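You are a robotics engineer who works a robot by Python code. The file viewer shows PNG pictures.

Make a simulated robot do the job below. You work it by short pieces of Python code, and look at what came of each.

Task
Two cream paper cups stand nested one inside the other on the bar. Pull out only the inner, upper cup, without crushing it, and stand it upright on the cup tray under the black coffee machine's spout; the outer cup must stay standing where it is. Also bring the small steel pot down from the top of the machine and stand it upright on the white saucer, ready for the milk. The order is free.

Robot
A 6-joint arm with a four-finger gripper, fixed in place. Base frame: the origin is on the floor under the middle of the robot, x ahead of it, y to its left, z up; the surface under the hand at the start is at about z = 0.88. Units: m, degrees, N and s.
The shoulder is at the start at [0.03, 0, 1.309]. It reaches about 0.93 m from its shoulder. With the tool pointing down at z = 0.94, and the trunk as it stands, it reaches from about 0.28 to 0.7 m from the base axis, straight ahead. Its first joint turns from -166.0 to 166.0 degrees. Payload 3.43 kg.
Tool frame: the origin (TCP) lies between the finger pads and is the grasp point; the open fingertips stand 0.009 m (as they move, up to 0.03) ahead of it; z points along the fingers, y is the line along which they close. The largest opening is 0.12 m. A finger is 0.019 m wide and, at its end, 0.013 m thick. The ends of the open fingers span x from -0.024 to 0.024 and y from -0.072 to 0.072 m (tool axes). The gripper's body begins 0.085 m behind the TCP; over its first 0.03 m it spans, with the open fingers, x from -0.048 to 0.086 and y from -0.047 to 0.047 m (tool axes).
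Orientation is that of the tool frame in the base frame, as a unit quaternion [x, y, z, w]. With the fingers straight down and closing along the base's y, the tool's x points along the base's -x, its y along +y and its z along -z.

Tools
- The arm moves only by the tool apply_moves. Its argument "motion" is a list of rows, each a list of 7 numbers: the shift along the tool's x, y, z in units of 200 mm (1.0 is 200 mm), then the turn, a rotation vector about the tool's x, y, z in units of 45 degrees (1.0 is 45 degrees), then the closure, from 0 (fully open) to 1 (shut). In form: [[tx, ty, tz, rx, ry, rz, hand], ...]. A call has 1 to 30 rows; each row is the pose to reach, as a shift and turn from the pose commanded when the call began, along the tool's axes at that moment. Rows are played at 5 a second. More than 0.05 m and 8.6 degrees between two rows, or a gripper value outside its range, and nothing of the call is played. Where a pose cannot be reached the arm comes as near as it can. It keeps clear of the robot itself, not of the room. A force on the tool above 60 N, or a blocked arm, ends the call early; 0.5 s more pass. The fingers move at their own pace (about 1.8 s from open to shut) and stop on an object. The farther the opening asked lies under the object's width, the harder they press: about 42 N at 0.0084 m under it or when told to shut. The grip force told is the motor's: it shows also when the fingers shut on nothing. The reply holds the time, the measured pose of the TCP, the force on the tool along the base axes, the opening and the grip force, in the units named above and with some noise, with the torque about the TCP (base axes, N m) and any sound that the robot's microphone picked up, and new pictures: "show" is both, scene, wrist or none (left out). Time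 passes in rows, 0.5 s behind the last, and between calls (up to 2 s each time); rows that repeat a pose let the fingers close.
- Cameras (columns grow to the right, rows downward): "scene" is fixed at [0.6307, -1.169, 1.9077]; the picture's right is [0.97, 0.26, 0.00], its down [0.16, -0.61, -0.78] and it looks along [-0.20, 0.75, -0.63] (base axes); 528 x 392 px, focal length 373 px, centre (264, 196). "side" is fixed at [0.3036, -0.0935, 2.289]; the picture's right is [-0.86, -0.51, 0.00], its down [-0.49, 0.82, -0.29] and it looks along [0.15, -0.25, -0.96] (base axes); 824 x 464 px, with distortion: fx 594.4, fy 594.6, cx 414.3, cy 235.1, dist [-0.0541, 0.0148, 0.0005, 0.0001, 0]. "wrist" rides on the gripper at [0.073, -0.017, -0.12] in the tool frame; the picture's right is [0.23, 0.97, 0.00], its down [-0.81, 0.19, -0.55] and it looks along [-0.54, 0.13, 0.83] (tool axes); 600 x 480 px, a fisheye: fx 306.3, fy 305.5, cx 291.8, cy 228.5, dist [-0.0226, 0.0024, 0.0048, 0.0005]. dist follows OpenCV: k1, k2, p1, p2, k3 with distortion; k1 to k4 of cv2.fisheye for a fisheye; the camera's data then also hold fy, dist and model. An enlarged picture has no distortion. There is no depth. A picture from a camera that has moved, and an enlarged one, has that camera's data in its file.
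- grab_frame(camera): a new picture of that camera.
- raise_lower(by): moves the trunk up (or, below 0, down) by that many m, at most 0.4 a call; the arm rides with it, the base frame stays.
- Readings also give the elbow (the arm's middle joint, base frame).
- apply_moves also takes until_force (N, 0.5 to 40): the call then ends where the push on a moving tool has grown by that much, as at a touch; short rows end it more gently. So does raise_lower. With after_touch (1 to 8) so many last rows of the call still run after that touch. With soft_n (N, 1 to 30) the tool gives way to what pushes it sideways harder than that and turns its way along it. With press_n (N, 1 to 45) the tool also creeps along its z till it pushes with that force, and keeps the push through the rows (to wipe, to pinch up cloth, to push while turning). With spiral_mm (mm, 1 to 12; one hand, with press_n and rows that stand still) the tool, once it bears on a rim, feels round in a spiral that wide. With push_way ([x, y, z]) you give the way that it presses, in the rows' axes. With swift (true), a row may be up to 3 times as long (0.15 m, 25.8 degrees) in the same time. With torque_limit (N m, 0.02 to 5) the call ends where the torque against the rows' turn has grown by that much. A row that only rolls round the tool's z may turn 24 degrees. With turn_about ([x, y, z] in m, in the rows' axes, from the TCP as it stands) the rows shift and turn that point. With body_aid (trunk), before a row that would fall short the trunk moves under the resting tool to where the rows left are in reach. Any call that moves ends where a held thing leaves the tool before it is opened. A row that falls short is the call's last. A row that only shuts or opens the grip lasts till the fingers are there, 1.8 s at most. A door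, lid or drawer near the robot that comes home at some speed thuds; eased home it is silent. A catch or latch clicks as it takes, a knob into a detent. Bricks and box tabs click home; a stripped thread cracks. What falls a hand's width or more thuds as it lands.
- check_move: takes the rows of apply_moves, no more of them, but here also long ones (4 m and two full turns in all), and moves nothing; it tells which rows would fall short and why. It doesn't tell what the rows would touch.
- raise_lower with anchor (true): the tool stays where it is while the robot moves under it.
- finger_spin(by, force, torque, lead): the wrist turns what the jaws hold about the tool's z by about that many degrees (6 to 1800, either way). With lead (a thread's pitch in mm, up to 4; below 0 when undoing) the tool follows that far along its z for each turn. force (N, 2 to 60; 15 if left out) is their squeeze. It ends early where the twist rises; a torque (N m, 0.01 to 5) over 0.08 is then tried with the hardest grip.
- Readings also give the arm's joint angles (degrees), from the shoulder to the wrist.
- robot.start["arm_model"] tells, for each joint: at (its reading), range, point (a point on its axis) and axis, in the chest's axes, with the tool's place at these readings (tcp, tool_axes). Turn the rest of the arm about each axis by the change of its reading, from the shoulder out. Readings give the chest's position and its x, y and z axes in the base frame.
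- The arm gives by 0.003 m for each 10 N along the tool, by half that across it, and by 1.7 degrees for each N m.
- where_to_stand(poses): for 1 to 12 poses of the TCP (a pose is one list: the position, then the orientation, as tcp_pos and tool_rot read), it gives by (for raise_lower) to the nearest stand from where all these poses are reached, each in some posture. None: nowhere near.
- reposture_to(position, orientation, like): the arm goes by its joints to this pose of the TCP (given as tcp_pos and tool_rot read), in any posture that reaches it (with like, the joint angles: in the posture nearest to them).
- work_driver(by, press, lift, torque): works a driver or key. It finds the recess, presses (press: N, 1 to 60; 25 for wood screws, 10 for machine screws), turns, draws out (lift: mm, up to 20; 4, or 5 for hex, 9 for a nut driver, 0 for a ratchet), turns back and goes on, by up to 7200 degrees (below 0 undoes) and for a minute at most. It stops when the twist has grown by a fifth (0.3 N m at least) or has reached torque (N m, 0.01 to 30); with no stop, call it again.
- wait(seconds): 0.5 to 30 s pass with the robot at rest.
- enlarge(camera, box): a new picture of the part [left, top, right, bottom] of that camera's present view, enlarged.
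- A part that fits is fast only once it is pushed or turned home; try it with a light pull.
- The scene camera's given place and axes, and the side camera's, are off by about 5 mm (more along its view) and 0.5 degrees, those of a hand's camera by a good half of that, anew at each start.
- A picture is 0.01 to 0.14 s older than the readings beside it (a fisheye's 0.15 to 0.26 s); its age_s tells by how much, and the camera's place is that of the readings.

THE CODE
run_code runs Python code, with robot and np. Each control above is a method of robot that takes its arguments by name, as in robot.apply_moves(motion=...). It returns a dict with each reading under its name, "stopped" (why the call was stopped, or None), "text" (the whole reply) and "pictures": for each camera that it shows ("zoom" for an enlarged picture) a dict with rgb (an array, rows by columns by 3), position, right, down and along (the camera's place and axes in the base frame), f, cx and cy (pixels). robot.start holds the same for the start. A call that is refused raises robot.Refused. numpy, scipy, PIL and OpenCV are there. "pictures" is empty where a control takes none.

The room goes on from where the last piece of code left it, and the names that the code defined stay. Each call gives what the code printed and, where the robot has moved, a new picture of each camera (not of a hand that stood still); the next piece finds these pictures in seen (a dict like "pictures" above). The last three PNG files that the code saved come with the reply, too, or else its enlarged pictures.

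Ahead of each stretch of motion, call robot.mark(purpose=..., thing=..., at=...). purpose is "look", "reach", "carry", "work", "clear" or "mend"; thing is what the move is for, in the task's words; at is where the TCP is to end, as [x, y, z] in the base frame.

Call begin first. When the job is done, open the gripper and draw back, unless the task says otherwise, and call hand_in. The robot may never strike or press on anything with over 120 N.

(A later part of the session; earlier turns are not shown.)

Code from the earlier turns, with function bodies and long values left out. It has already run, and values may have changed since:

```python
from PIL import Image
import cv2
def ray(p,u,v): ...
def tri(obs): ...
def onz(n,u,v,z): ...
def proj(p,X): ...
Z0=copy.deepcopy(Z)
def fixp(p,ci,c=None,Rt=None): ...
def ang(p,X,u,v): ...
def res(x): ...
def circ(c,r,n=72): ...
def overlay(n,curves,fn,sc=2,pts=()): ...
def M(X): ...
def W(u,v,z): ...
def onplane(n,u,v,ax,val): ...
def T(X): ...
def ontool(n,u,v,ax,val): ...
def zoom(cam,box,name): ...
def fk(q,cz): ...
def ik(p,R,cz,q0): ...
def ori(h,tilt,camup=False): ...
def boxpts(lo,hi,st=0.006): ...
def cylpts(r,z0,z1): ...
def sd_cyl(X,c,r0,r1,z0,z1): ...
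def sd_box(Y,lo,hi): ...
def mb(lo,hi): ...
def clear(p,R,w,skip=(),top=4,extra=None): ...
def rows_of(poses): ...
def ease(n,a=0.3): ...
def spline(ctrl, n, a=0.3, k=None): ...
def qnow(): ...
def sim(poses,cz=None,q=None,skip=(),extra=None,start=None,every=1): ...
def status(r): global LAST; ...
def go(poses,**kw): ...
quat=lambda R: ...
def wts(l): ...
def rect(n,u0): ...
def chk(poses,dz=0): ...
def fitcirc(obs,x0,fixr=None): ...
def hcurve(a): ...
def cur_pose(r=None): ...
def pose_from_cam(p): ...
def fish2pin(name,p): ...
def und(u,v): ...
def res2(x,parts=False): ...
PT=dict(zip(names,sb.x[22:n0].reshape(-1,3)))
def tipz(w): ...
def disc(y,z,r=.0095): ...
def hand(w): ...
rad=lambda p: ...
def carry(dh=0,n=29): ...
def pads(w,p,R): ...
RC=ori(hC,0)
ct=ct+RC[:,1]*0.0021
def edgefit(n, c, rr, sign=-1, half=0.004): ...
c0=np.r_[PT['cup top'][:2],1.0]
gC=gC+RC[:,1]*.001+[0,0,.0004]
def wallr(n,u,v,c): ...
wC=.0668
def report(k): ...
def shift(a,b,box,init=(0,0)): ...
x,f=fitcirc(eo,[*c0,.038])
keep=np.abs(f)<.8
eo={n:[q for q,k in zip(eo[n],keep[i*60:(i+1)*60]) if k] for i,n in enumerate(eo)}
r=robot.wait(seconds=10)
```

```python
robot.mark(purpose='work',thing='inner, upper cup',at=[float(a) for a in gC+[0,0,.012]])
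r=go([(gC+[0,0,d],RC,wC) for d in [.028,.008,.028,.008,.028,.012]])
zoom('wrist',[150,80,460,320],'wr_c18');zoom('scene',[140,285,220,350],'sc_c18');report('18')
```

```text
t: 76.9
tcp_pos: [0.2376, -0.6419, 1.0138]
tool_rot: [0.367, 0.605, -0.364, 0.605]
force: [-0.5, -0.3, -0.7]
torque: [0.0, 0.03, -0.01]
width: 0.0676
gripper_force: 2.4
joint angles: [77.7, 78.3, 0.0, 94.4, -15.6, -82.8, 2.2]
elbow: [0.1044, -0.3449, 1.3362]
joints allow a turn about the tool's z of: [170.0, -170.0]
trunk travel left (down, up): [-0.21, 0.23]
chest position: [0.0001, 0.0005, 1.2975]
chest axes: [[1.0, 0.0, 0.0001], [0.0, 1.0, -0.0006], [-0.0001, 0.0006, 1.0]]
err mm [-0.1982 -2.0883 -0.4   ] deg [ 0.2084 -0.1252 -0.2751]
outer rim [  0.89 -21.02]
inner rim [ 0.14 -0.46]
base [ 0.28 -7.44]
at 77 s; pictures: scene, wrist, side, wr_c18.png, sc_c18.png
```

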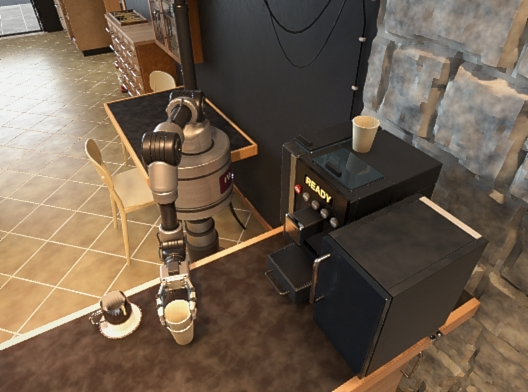

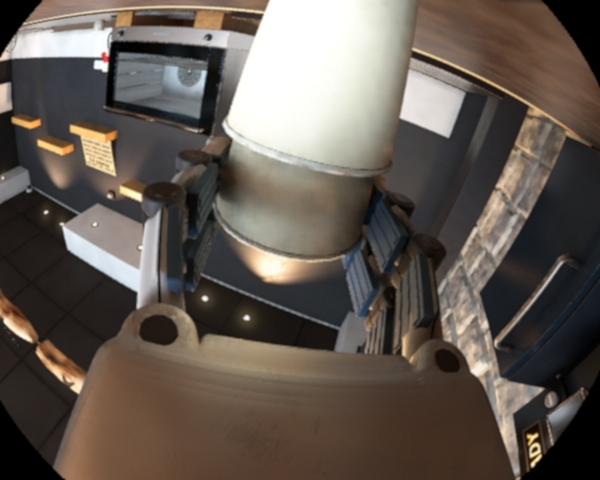

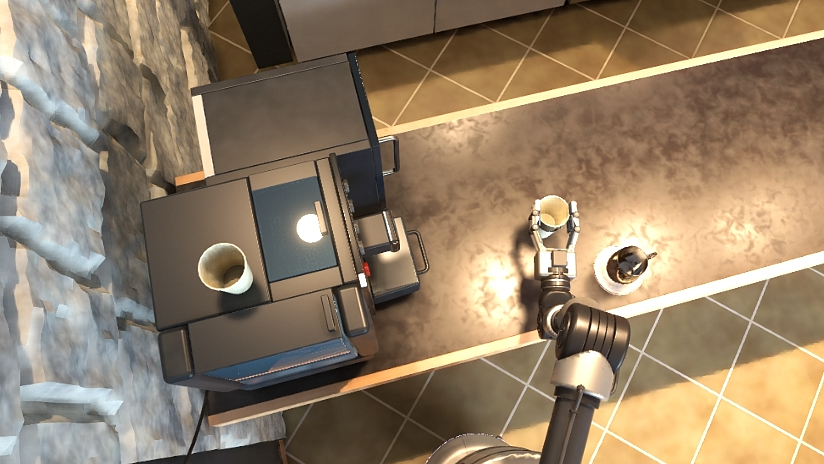

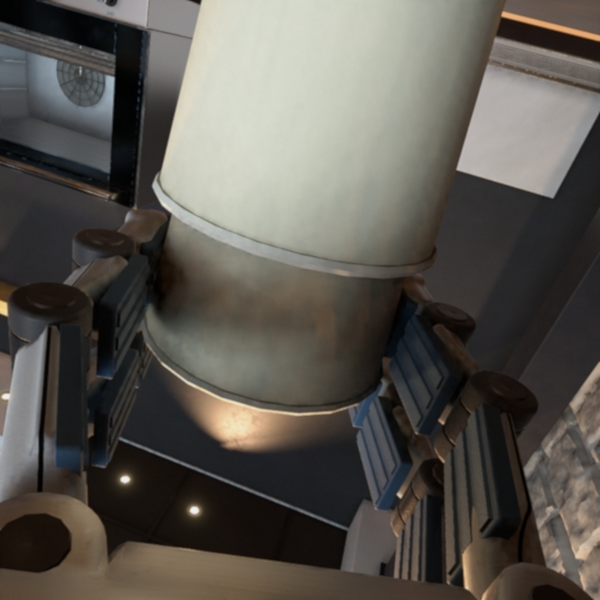

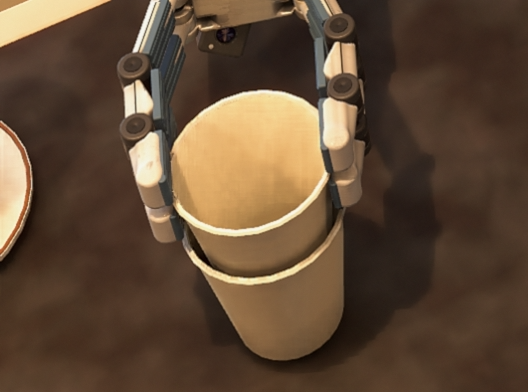

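```python
zoom('wrist',[185,135,255,225],'wr_gL3');zoom('wrist',[340,170,410,270],'wr_gR3');zoom('side',[505,180,595,260],'sd_c18')
gm=lambda n:(255*(Z0[n]['rgb']/255.)**0.6).astype(np.uint8)
Image.fromarray(np.vstack([np.hstack([gm(n) for n in l]) for l in(('wr_gL','wr_gL2','wr_gL3'),('wr_gR','wr_gR2','wr_gR3'))])).save('cmp1.png')
up=lambda a,s=2.5:cv2.resize(np.ascontiguousarray(a),None,fx=s,fy=s,interpolation=cv2.INTER_CUBIC)
Image.fromarray(np.hstack([up(Z0[n]['rgb'][70:350,310:550]) for n in('sd_c6','sd_c8','sd_c18')])).save('cmp2.png')
Image.fromarray(np.hstack([up(Z0[n]['rgb'][80:320,145:365],2.2) for n in('sc_c6','sc_c8','sc_c9','sc_c18')])).save('cmp3.png')
```

```text
at 77 s; pictures: cmp1.png, cmp2.png, cmp3.png
```

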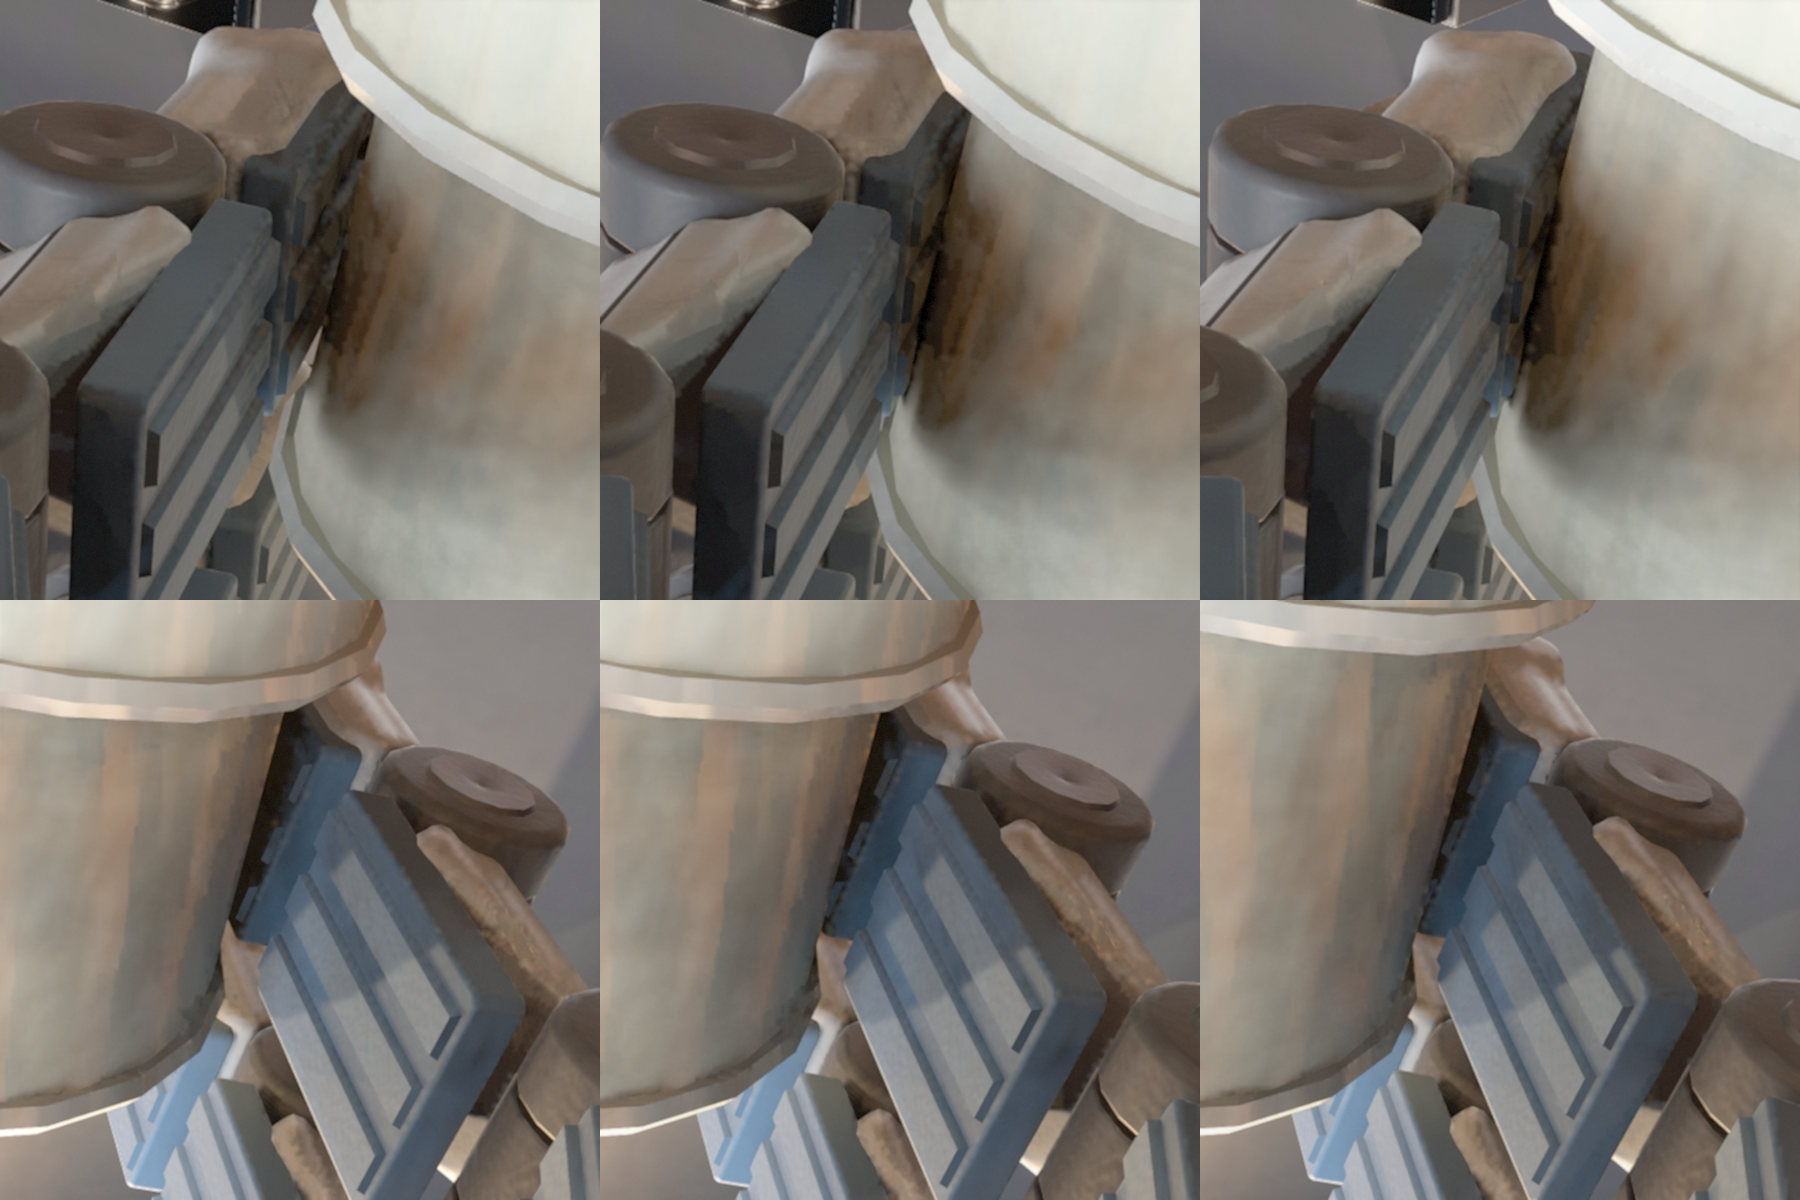

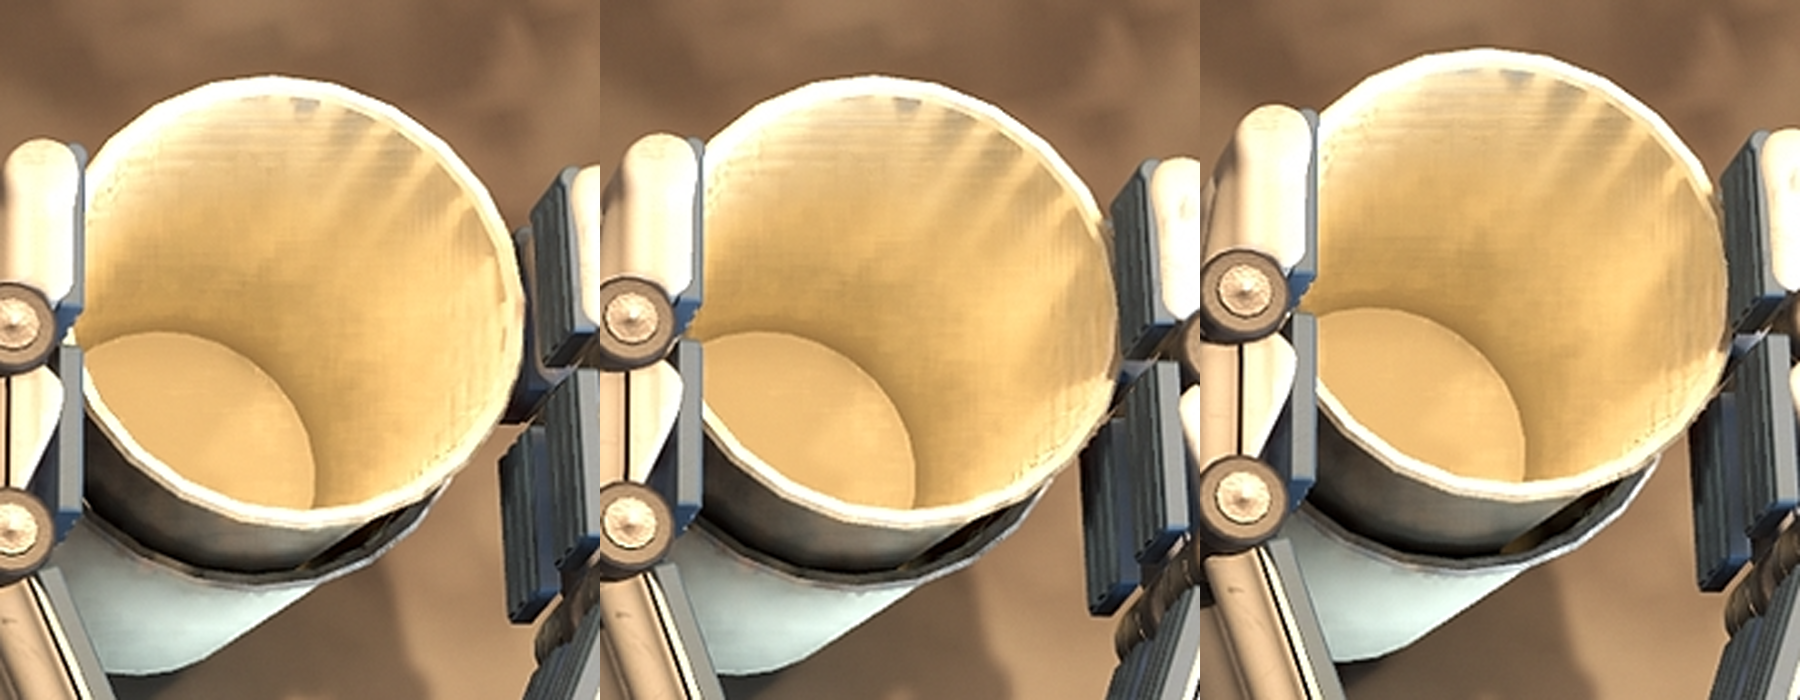

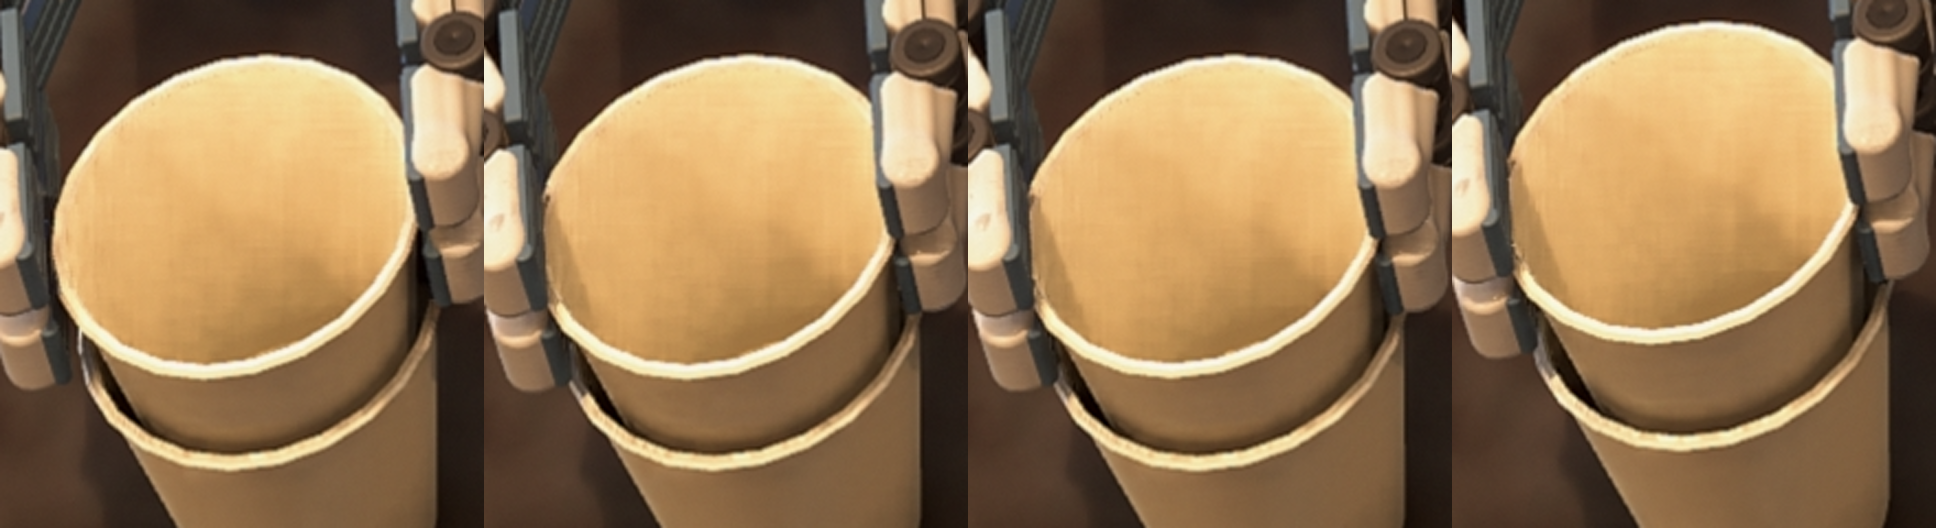

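```python
wC=.0702
r=go([(gC+[0,0,.012],RC,wC)]*2)
zoom('wrist',[150,80,460,320],'wr_c19');zoom('scene',[140,285,220,350],'sc_c19');report('19')
```

```text
t: 77.7
tcp_pos: [0.2378, -0.6424, 1.0134]
tool_rot: [0.368, 0.606, -0.363, 0.605]
force: [0.2, 0.5, -0.2]
mean force: [-0.4, 0.07, -0.15]
torque: [0.01, 0.01, 0.0]
width: 0.0701
gripper_force: 0.1
joint angles: [77.7, 78.3, 0.0, 94.4, -15.6, -82.7, 2.2]
elbow: [0.1044, -0.3449, 1.3362]
joints allow a turn about the tool's z of: [170.0, -170.0]
trunk travel left (down, up): [-0.21, 0.23]
chest position: [-0.0004, -0.0007, 1.2983]
chest axes: [[1.0, 0.0, 0.0], [0.0, 1.0, -0.0001], [0.0, 0.0001, 1.0]]
err mm [ 0.0018 -2.5883 -0.8   ] deg [ 0.3889 -0.1392 -0.2332]
outer rim [-8.97  3.42]
inner rim [  3.11 -25.68]
base [-0.44  2.51]
at 78 s; pictures: scene, wrist, side, wr_c19.png, sc_c19.png
```

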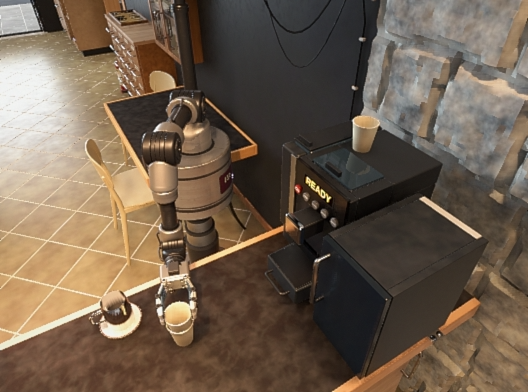

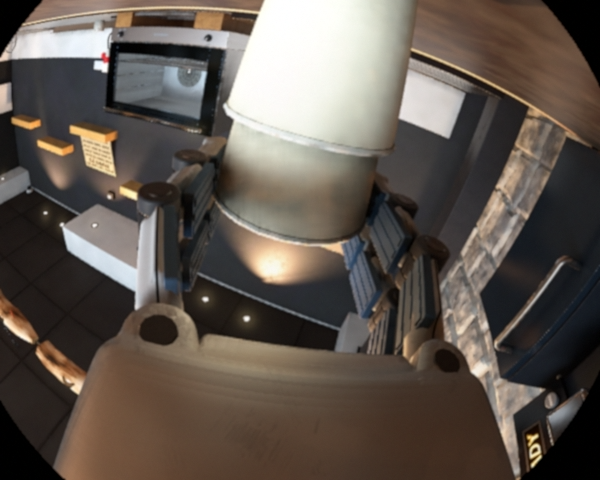

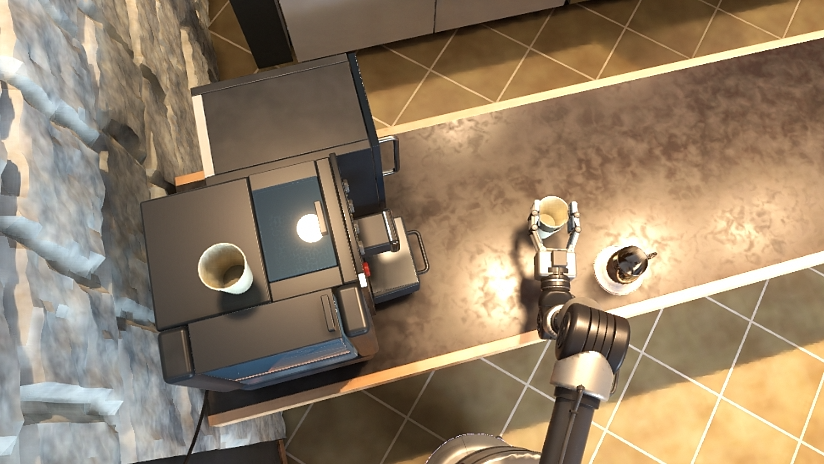

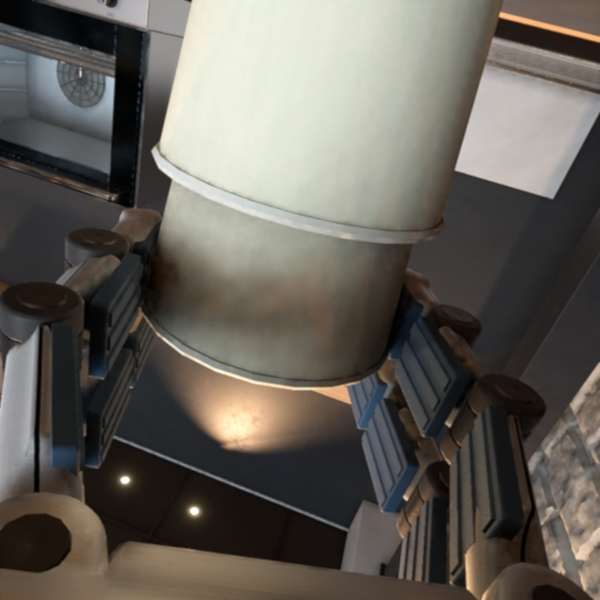

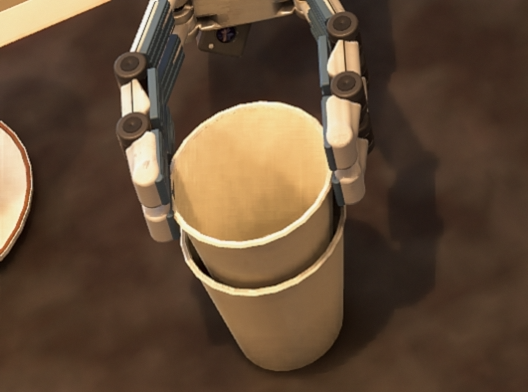

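```python
pc,Rcam=pose_from_cam(Z0['wr_c19'])
x1,f=fitcirc({'wr_c19':[(143,310),(157,337),(195,361),(245,380),(305,390),(345,386),(380,372)]},[*ct[:2],1.0055,.038],.0383);print('top',x1,Rcam.T@(x1[:3]-pc),f)
x2,f=fitcirc({'wr_c19':[(151,151),(159,170),(210,199),(290,226),(360,241),(410,244),(437,238),(445,229)]},[*ct[:2],.968,.038],.0383);print('outer',x2,Rcam.T@(x2[:3]-pc),f)
print([shift('sc_c6','sc_c19',b) for b in[(195,98,310,150),(195,225,310,256),(205,270,310,300),(215,320,350,375)]])
zoom('wrist',[185,135,255,225],'wr_gL4');zoom('wrist',[340,170,410,270],'wr_gR4');zoom('side',[505,180,595,260],'sd_c19')
Image.fromarray(np.hstack([gm(n) for n in('wr_gL4','wr_gR4')])).save('cmp1.png')
Image.fromarray(np.hstack([up(Z0[n]['rgb'][70:350,310:550]) for n in('sd_c5','sd_c7','sd_c19')])).save('cmp2.png')
Image.fromarray(np.hstack([up(Z0[n]['rgb'][80:380,145:365],2.2) for n in('sc_c6','sc_c7','sc_c19')])).save('cmp3.png')
```

```text
top [ 0.2439 -0.652   1.0081  0.038 ] [ 0.006  -0.0003  0.0114] [ 0.4 -0.7  0.   0.2  0.   0.3 -0.2]
outer [ 0.2426 -0.6504  0.9688  0.038 ] [ 0.0454 -0.001   0.0096] [-0.1  0.1  0.1  0.  -0.2 -0.1  0.2 -0. ]
[array([-2.07, -3.88]), array([-2.02, -3.91]), array([-0.27,  2.35]), array([-0.49,  2.52])]
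at 78 s; pictures: cmp1.png, cmp2.png, cmp3.png
```

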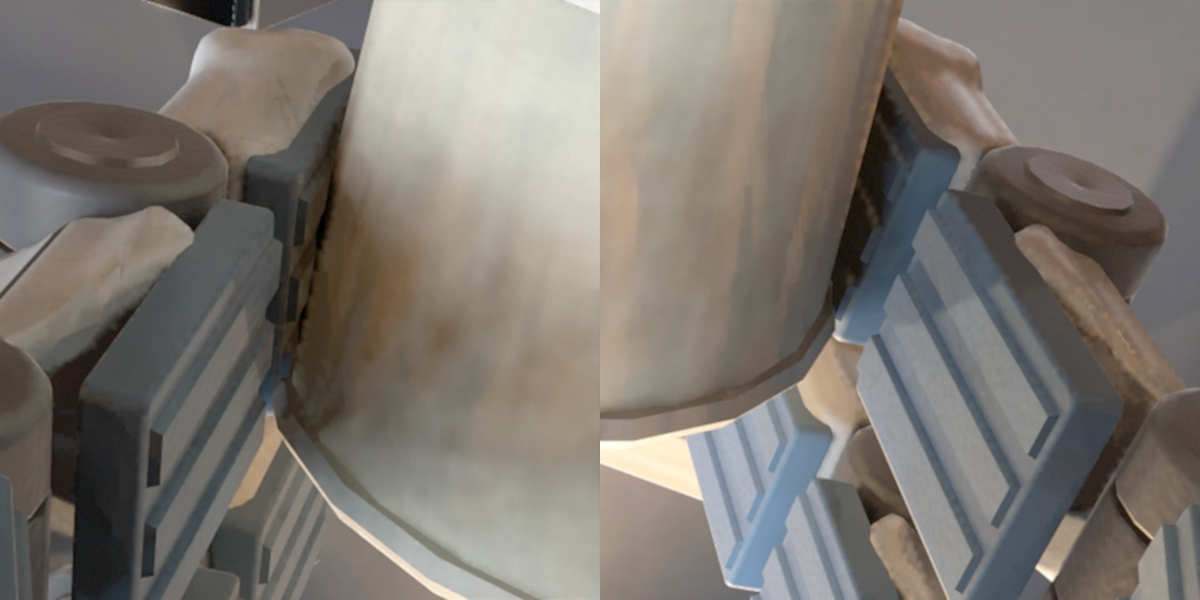

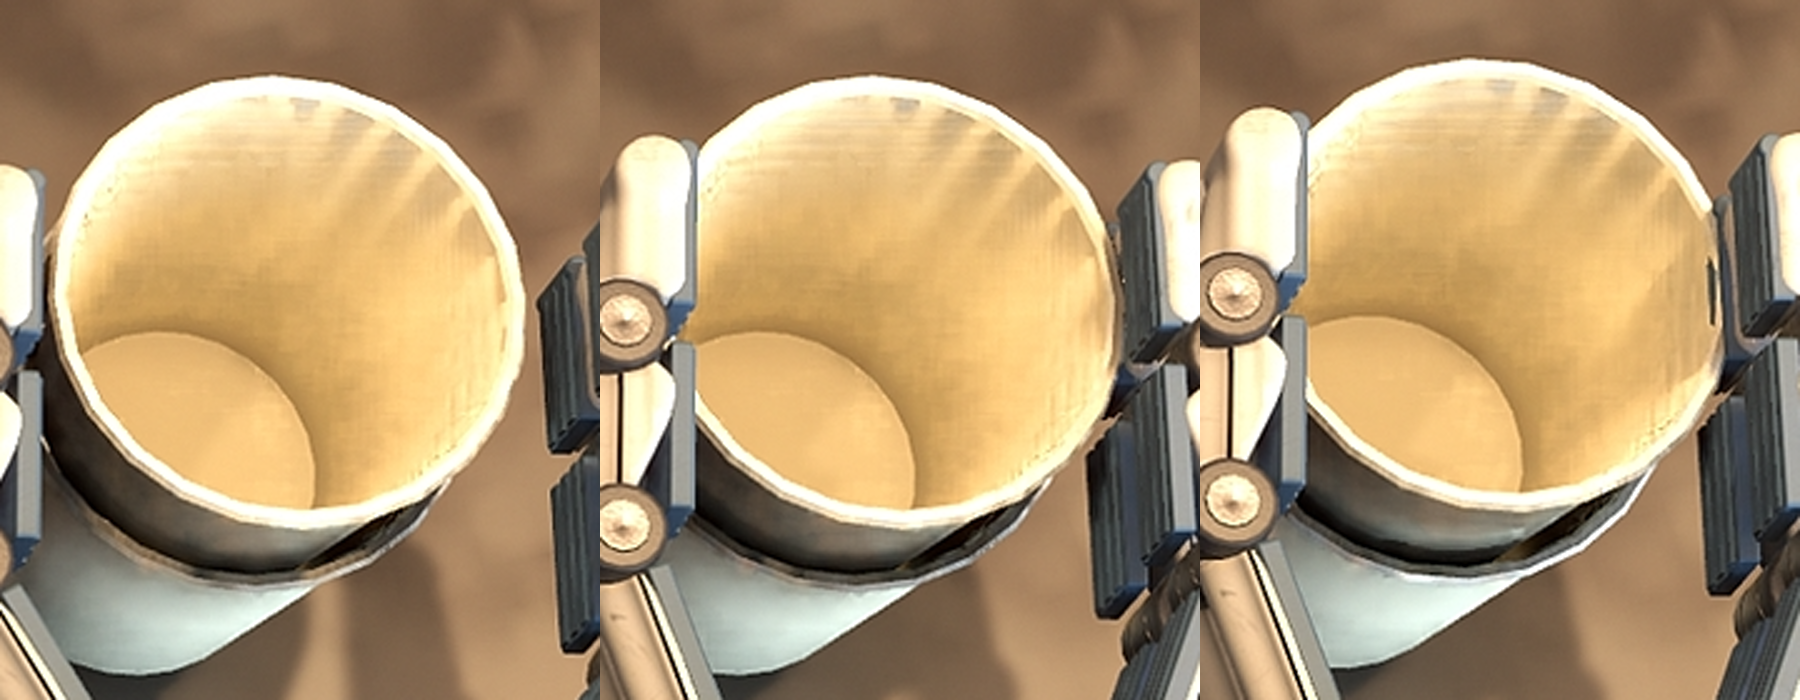

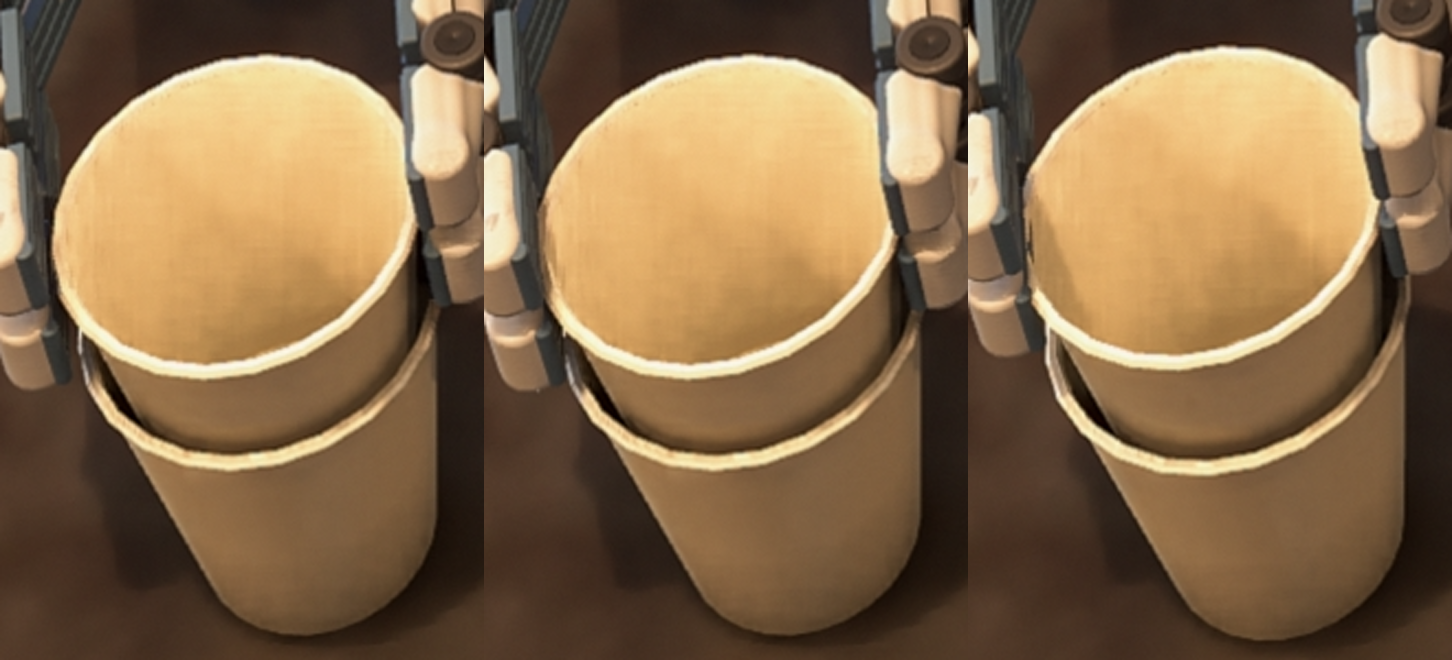

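```python
wC=.0662
g2=gC+[0,0,.0065]-RC[:,1]*.0003
robot.mark(purpose='mend',thing='inner, upper cup',at=[float(a) for a in g2])
r=go([(gC+[0,0,.009],RC,.0702),(g2,RC,.0702),(g2,RC,.0702),(g2,RC,wC)])
zoom('wrist',[150,80,460,320],'wr_c20');zoom('scene',[140,285,220,350],'sc_c20');report('20')
robot.mark(purpose='work',thing='inner, upper cup',at=[float(a) for a in g2+[0,0,.006]])
r=go([(g2+[0,0,d],RC,wC) for d in(.002,.005,.0065)])
zoom('wrist',[150,80,460,320],'wr_c21');zoom('scene',[140,285,220,350],'sc_c21');report('21')
```

```text
STOPPED stopped in row 4: the held thing left the tool; the commanded pose is now the measured one
t: 79.9
tcp_pos: [0.2358, -0.641, 1.0084]
tool_rot: [0.368, 0.606, -0.364, 0.604]
force: [-0.1, 0.0, 0.1]
mean force: [-0.1, -0.13, 0.07]
torque: [-0.01, 0.0, 0.02]
width: 0.0675
gripper_force: 2.7
joint angles: [77.7, 79.2, 0.0, 93.6, -15.6, -82.8, 2.2]
elbow: [0.1038, -0.3464, 1.3289]
joints allow a turn about the tool's z of: [170.0, -170.0]
trunk travel left (down, up): [-0.21, 0.23]
chest position: [-0.0004, -0.0008, 1.2983]
chest axes: [[1.0, 0.0, 0.0], [0.0, 1.0, 0.0], [0.0, 0.0, 1.0]]
stopped in row 4: the held thing left the tool; the commanded pose is now the measured one
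err mm [0. 0. 0.] deg [0. 0. 0.]
outer rim [ -2.85 -33.54]
inner rim [-0.05 -8.74]
base [0.34 2.83]
t: 80.8
tcp_pos: [0.2387, -0.6416, 1.0156]
tool_rot: [0.362, 0.606, -0.361, 0.61]
force: [0.1, 0.8, 0.3]
torque: [0.01, 0.04, -0.01]
width: 0.067
gripper_force: 2.5
joint angles: [77.7, 78.4, 0.0, 94.3, -16.1, -83.1, 2.2]
elbow: [0.1061, -0.3469, 1.3334]
joints allow a turn about the tool's z of: [170.0, -170.0]
trunk travel left (down, up): [-0.21, 0.23]
chest position: [-0.0004, -0.0008, 1.2983]
chest axes: [[1.0, 0.0, 0.0], [0.0, 1.0, 0.0], [0.0, 0.0, 1.0]]
err mm [ 1.1667 -1.6474  0.4   ] deg [-0.0974 -0.3194  0.5309]
outer rim [ -4.15 -34.41]
inner rim [-0.47 -9.33]
base [ 2.71 -2.33]
at 81 s; pictures: scene, wrist, side, sc_c20.png, wr_c21.png, sc_c21.png
```

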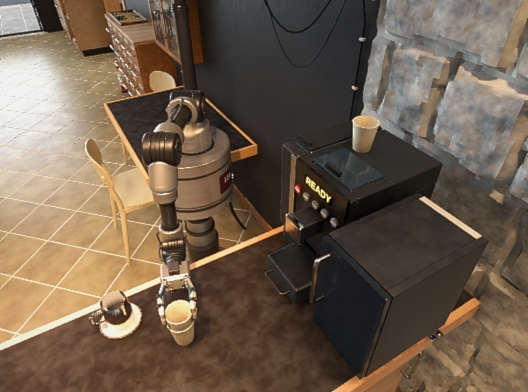

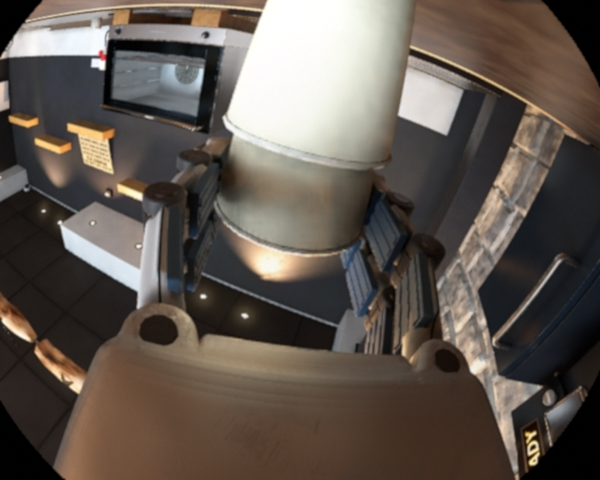

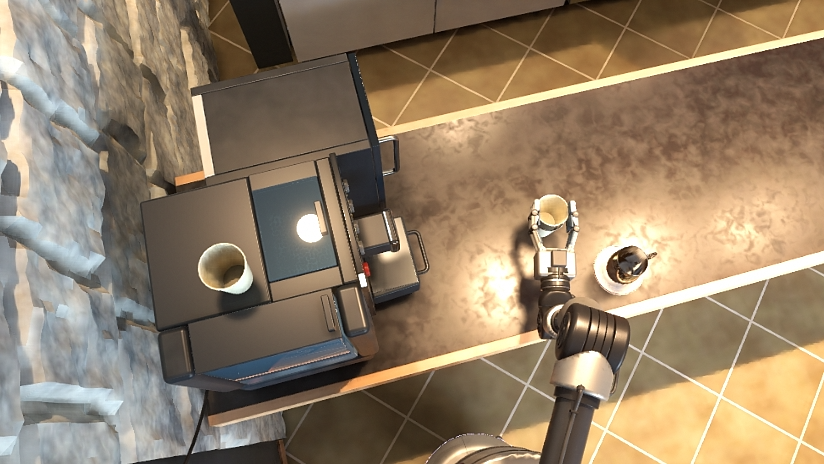

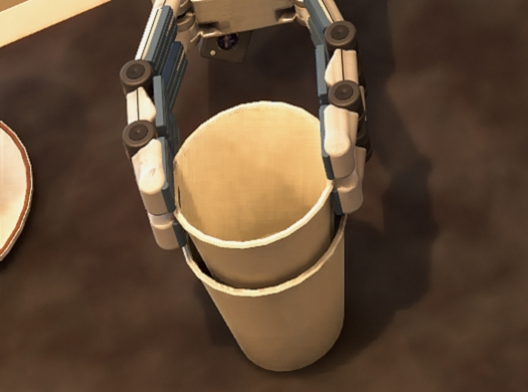

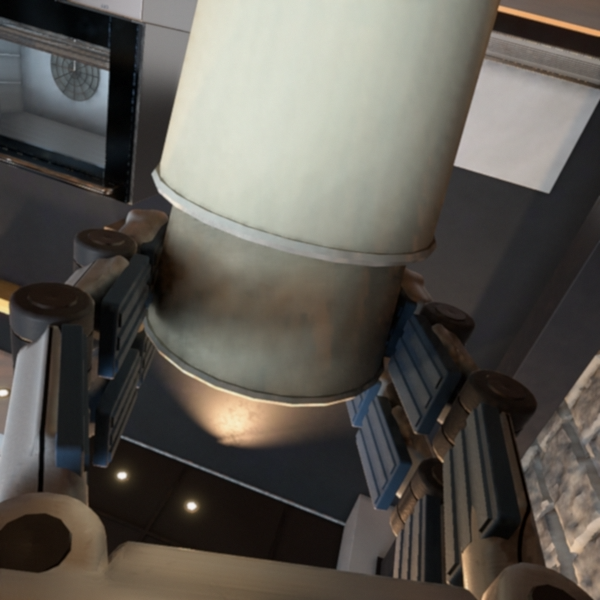

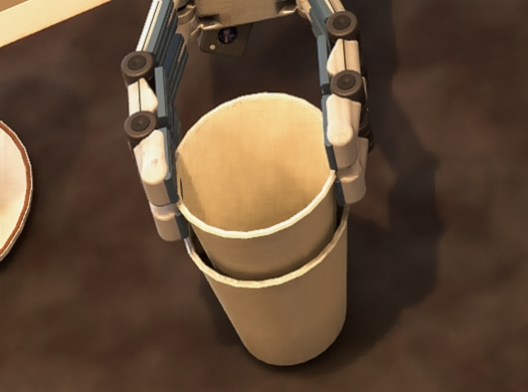

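```python
def slip(k):
    a=(shift('sc_c6','sc_c'+k,(200,98,300,135))+shift('sc_c6','sc_c'+k,(200,228,290,258)))/2;b=shift('sc_c6','sc_c'+k,(210,272,305,300));return (b-a).round(2)
for k,t in[('7',36.1),('8',36.9),('9',37.7),('11',39.1),('12',40.2),('13',43.2),('14',51.2),('15',57.2),('16',65.2),('17',75.2),('18',76.9),('19',77.7),('20',79.9),('21',80.8)]: print(t,slip(k))
```

```text
36.1 [0. 0.]
36.9 [0.12 0.08]
37.7 [0.16 0.46]
39.1 [0.31 2.11]
40.2 [0.33 1.81]
43.2 [0.66 2.83]
51.2 [1.26 4.75]
57.2 [1.46 5.47]
65.2 [1.59 5.94]
75.2 [1.66 6.26]
76.9 [1.84 6.6 ]
77.7 [1.78 6.26]
79.9 [0.7  6.68]
80.8 [0.4  7.56]
at 81 s; pictures: none, as the robot has not moved
```

```python
r=robot.wait(seconds=12);status(r)
zoom('wrist',[150,80,460,320],'wr_c22');zoom('scene',[140,285,220,350],'sc_c22');report('22');print(slip('22'))
print(shift('wr_c21','wr_c22',(180,190,390,275)),shift('wr_c21','wr_c22',(165,345,345,420)))
```

```text
t: 92.8
tcp_pos: [0.2387, -0.6415, 1.0154]
tool_rot: [0.364, 0.605, -0.363, 0.609]
force: [-1.0, 0.0, -0.5]
mean force: [-0.01, -0.06, -0.14]
torque: [0.0, -0.01, 0.0]
width: 0.0678
gripper_force: 3.2
joint angles: [77.7, 78.4, 0.0, 94.2, -16.1, -83.1, 2.2]
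elbow: [0.106, -0.3451, 1.3351]
trunk travel left (down, up): [-0.21, 0.23]
chest position: [-0.0004, -0.0008, 1.2983]
chest axes: [[1.0, 0.0, 0.0], [0.0, 1.0, 0.0], [0.0, 0.0, 1.0]]
err mm [ 1.1667 -1.5474  0.2   ] deg [-0.0974 -0.3194  0.1697]
outer rim [ -5.31 -38.05]
inner rim [-0.58 -8.82]
base [ 2.89 -1.51]
[0.99 8.33]
[-0.35 -3.22] [-0.08  0.47]
at 93 s; pictures: scene, wrist, side, wr_c22.png, sc_c22.png
```

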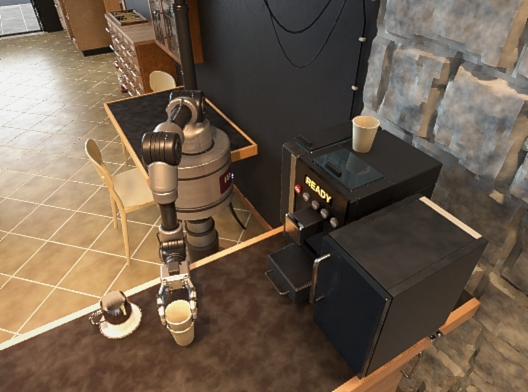

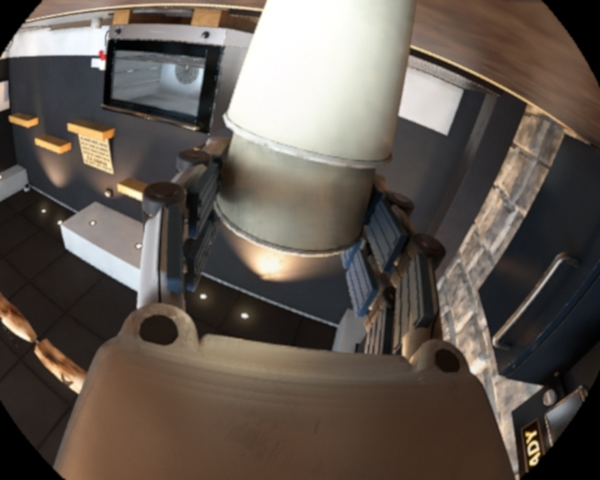

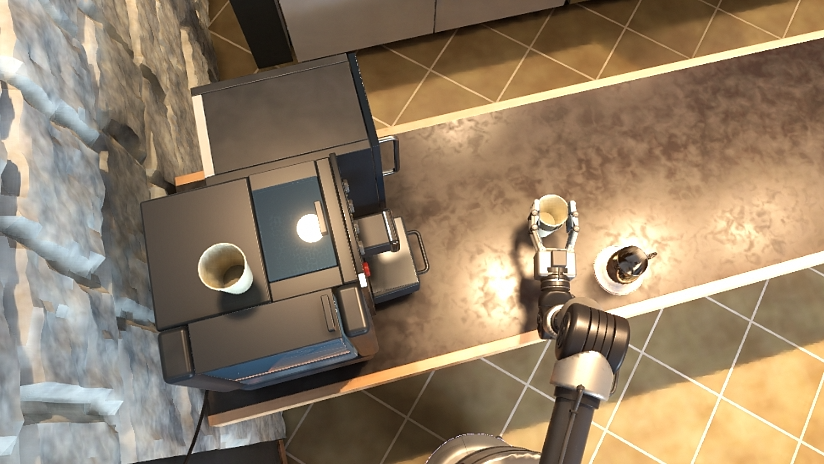

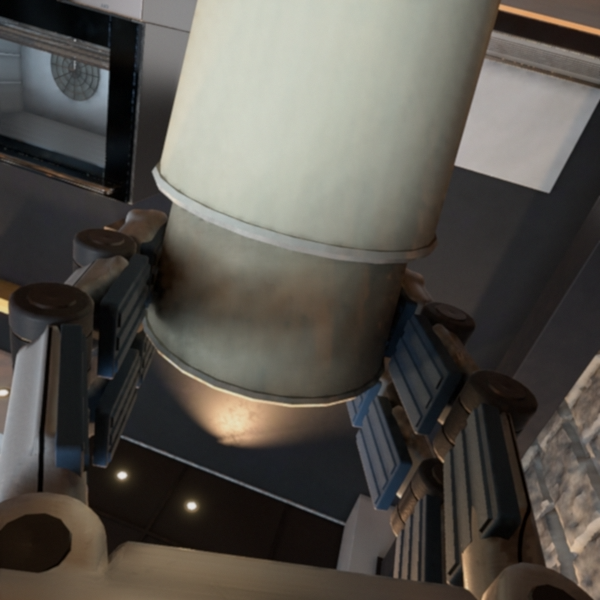

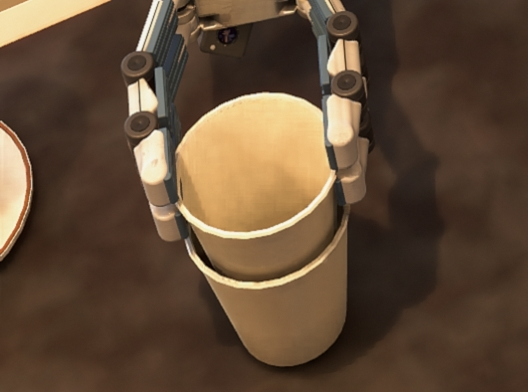

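```python
prev='22'
for k in('23','24','25','26'):
    r=robot.wait(seconds=8);LAST=r
    zoom('wrist',[150,80,460,320],'wr_c'+k);zoom('scene',[140,285,220,350],'sc_c'+k)
    d=shift('wr_c22','wr_c'+k,(180,185,390,272));print(r['t'],r['width'],r['gripper_force'],d,shift('wr_c22','wr_c'+k,(165,345,345,420)),slip(k))
    if d[1]<-15: break
```

```text
100.8 0.0678 3.0 [ 0.08 -1.63] [-0.06  0.11] [1.22 8.78]
108.8 0.0678 3.5 [-0.21 -2.7 ] [-0.07  0.13] [1.65 9.05]
116.8 0.0659 1.3 [  0.13 -32.85] [  6.07 -19.27] [0.93 9.34]
at 117 s; pictures: scene, wrist, side, sc_c24.png, wr_c25.png, sc_c25.png
```

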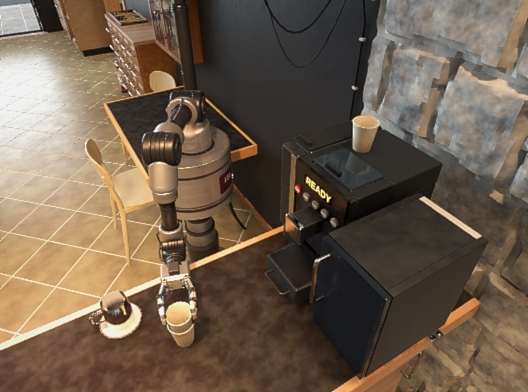

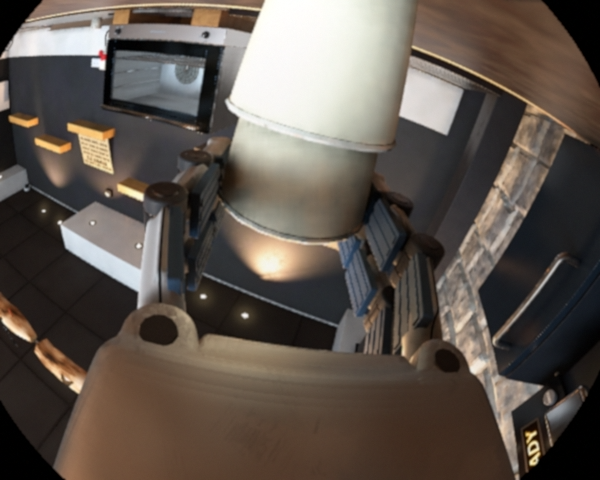

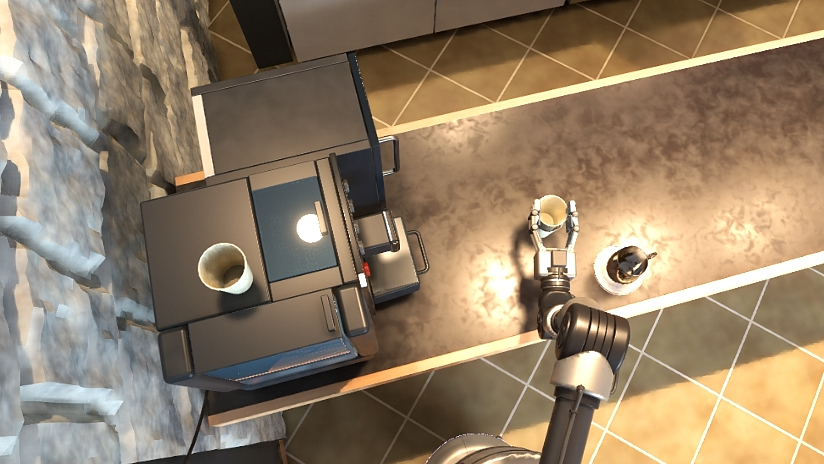

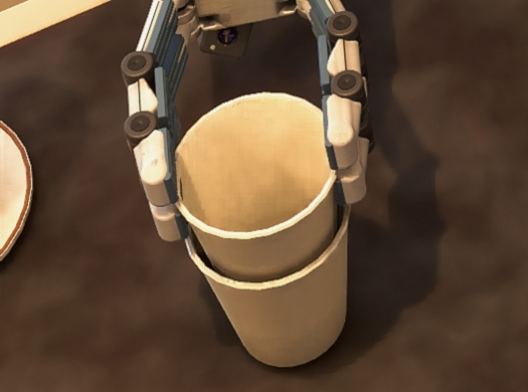

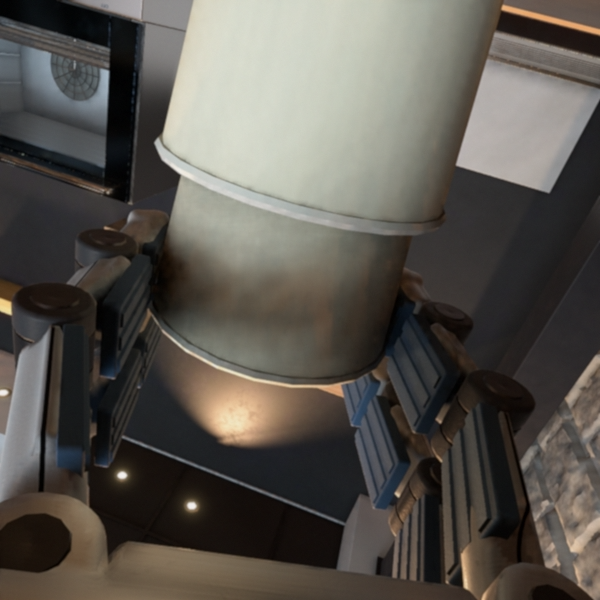

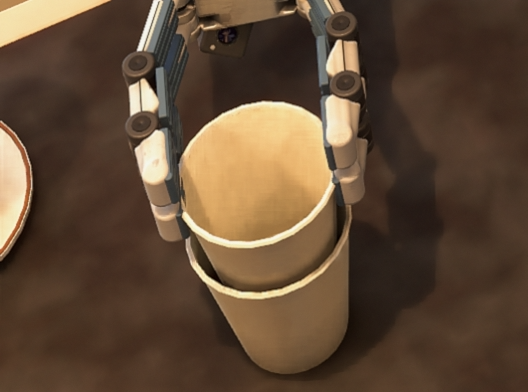

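```python
print(LAST['text'])
zoom('wrist',[185,135,255,225],'wr_gL5');zoom('wrist',[340,170,410,270],'wr_gR5');zoom('side',[505,180,595,260],'sd_c25')
Image.fromarray(np.hstack([gm(n) for n in('wr_gL5','wr_gR5')])).save('cmp1.png')
Image.fromarray(np.hstack([up(Z0[n]['rgb'][70:350,310:550]) for n in('sd_c5','sd_c19','sd_c25')])).save('cmp2.png')
Image.fromarray(np.hstack([up(Z0[n]['rgb'][80:380,145:365],2.2) for n in('sc_c6','sc_c20','sc_c24','sc_c25')])).save('cmp3.png')
```

```text
t: 116.8
tcp_pos: [0.2387, -0.6415, 1.0154]
tool_rot: [0.363, 0.605, -0.363, 0.609]
force: [0.0, 0.2, 0.2]
mean force: [-0.04, -0.04, -0.03]
torque: [0.01, 0.02, 0.03]
width: 0.0659
gripper_force: 1.3
joint angles: [77.7, 78.4, 0.0, 94.2, -16.1, -83.1, 2.2]
elbow: [0.106, -0.3451, 1.3351]
trunk travel left (down, up): [-0.21, 0.23]
chest position: [-0.0004, -0.0008, 1.2983]
chest axes: [[1.0, 0.0, 0.0], [0.0, 1.0, 0.0], [0.0, 0.0, 1.0]]
at 117 s; pictures: cmp1.png, cmp2.png, cmp3.png
```

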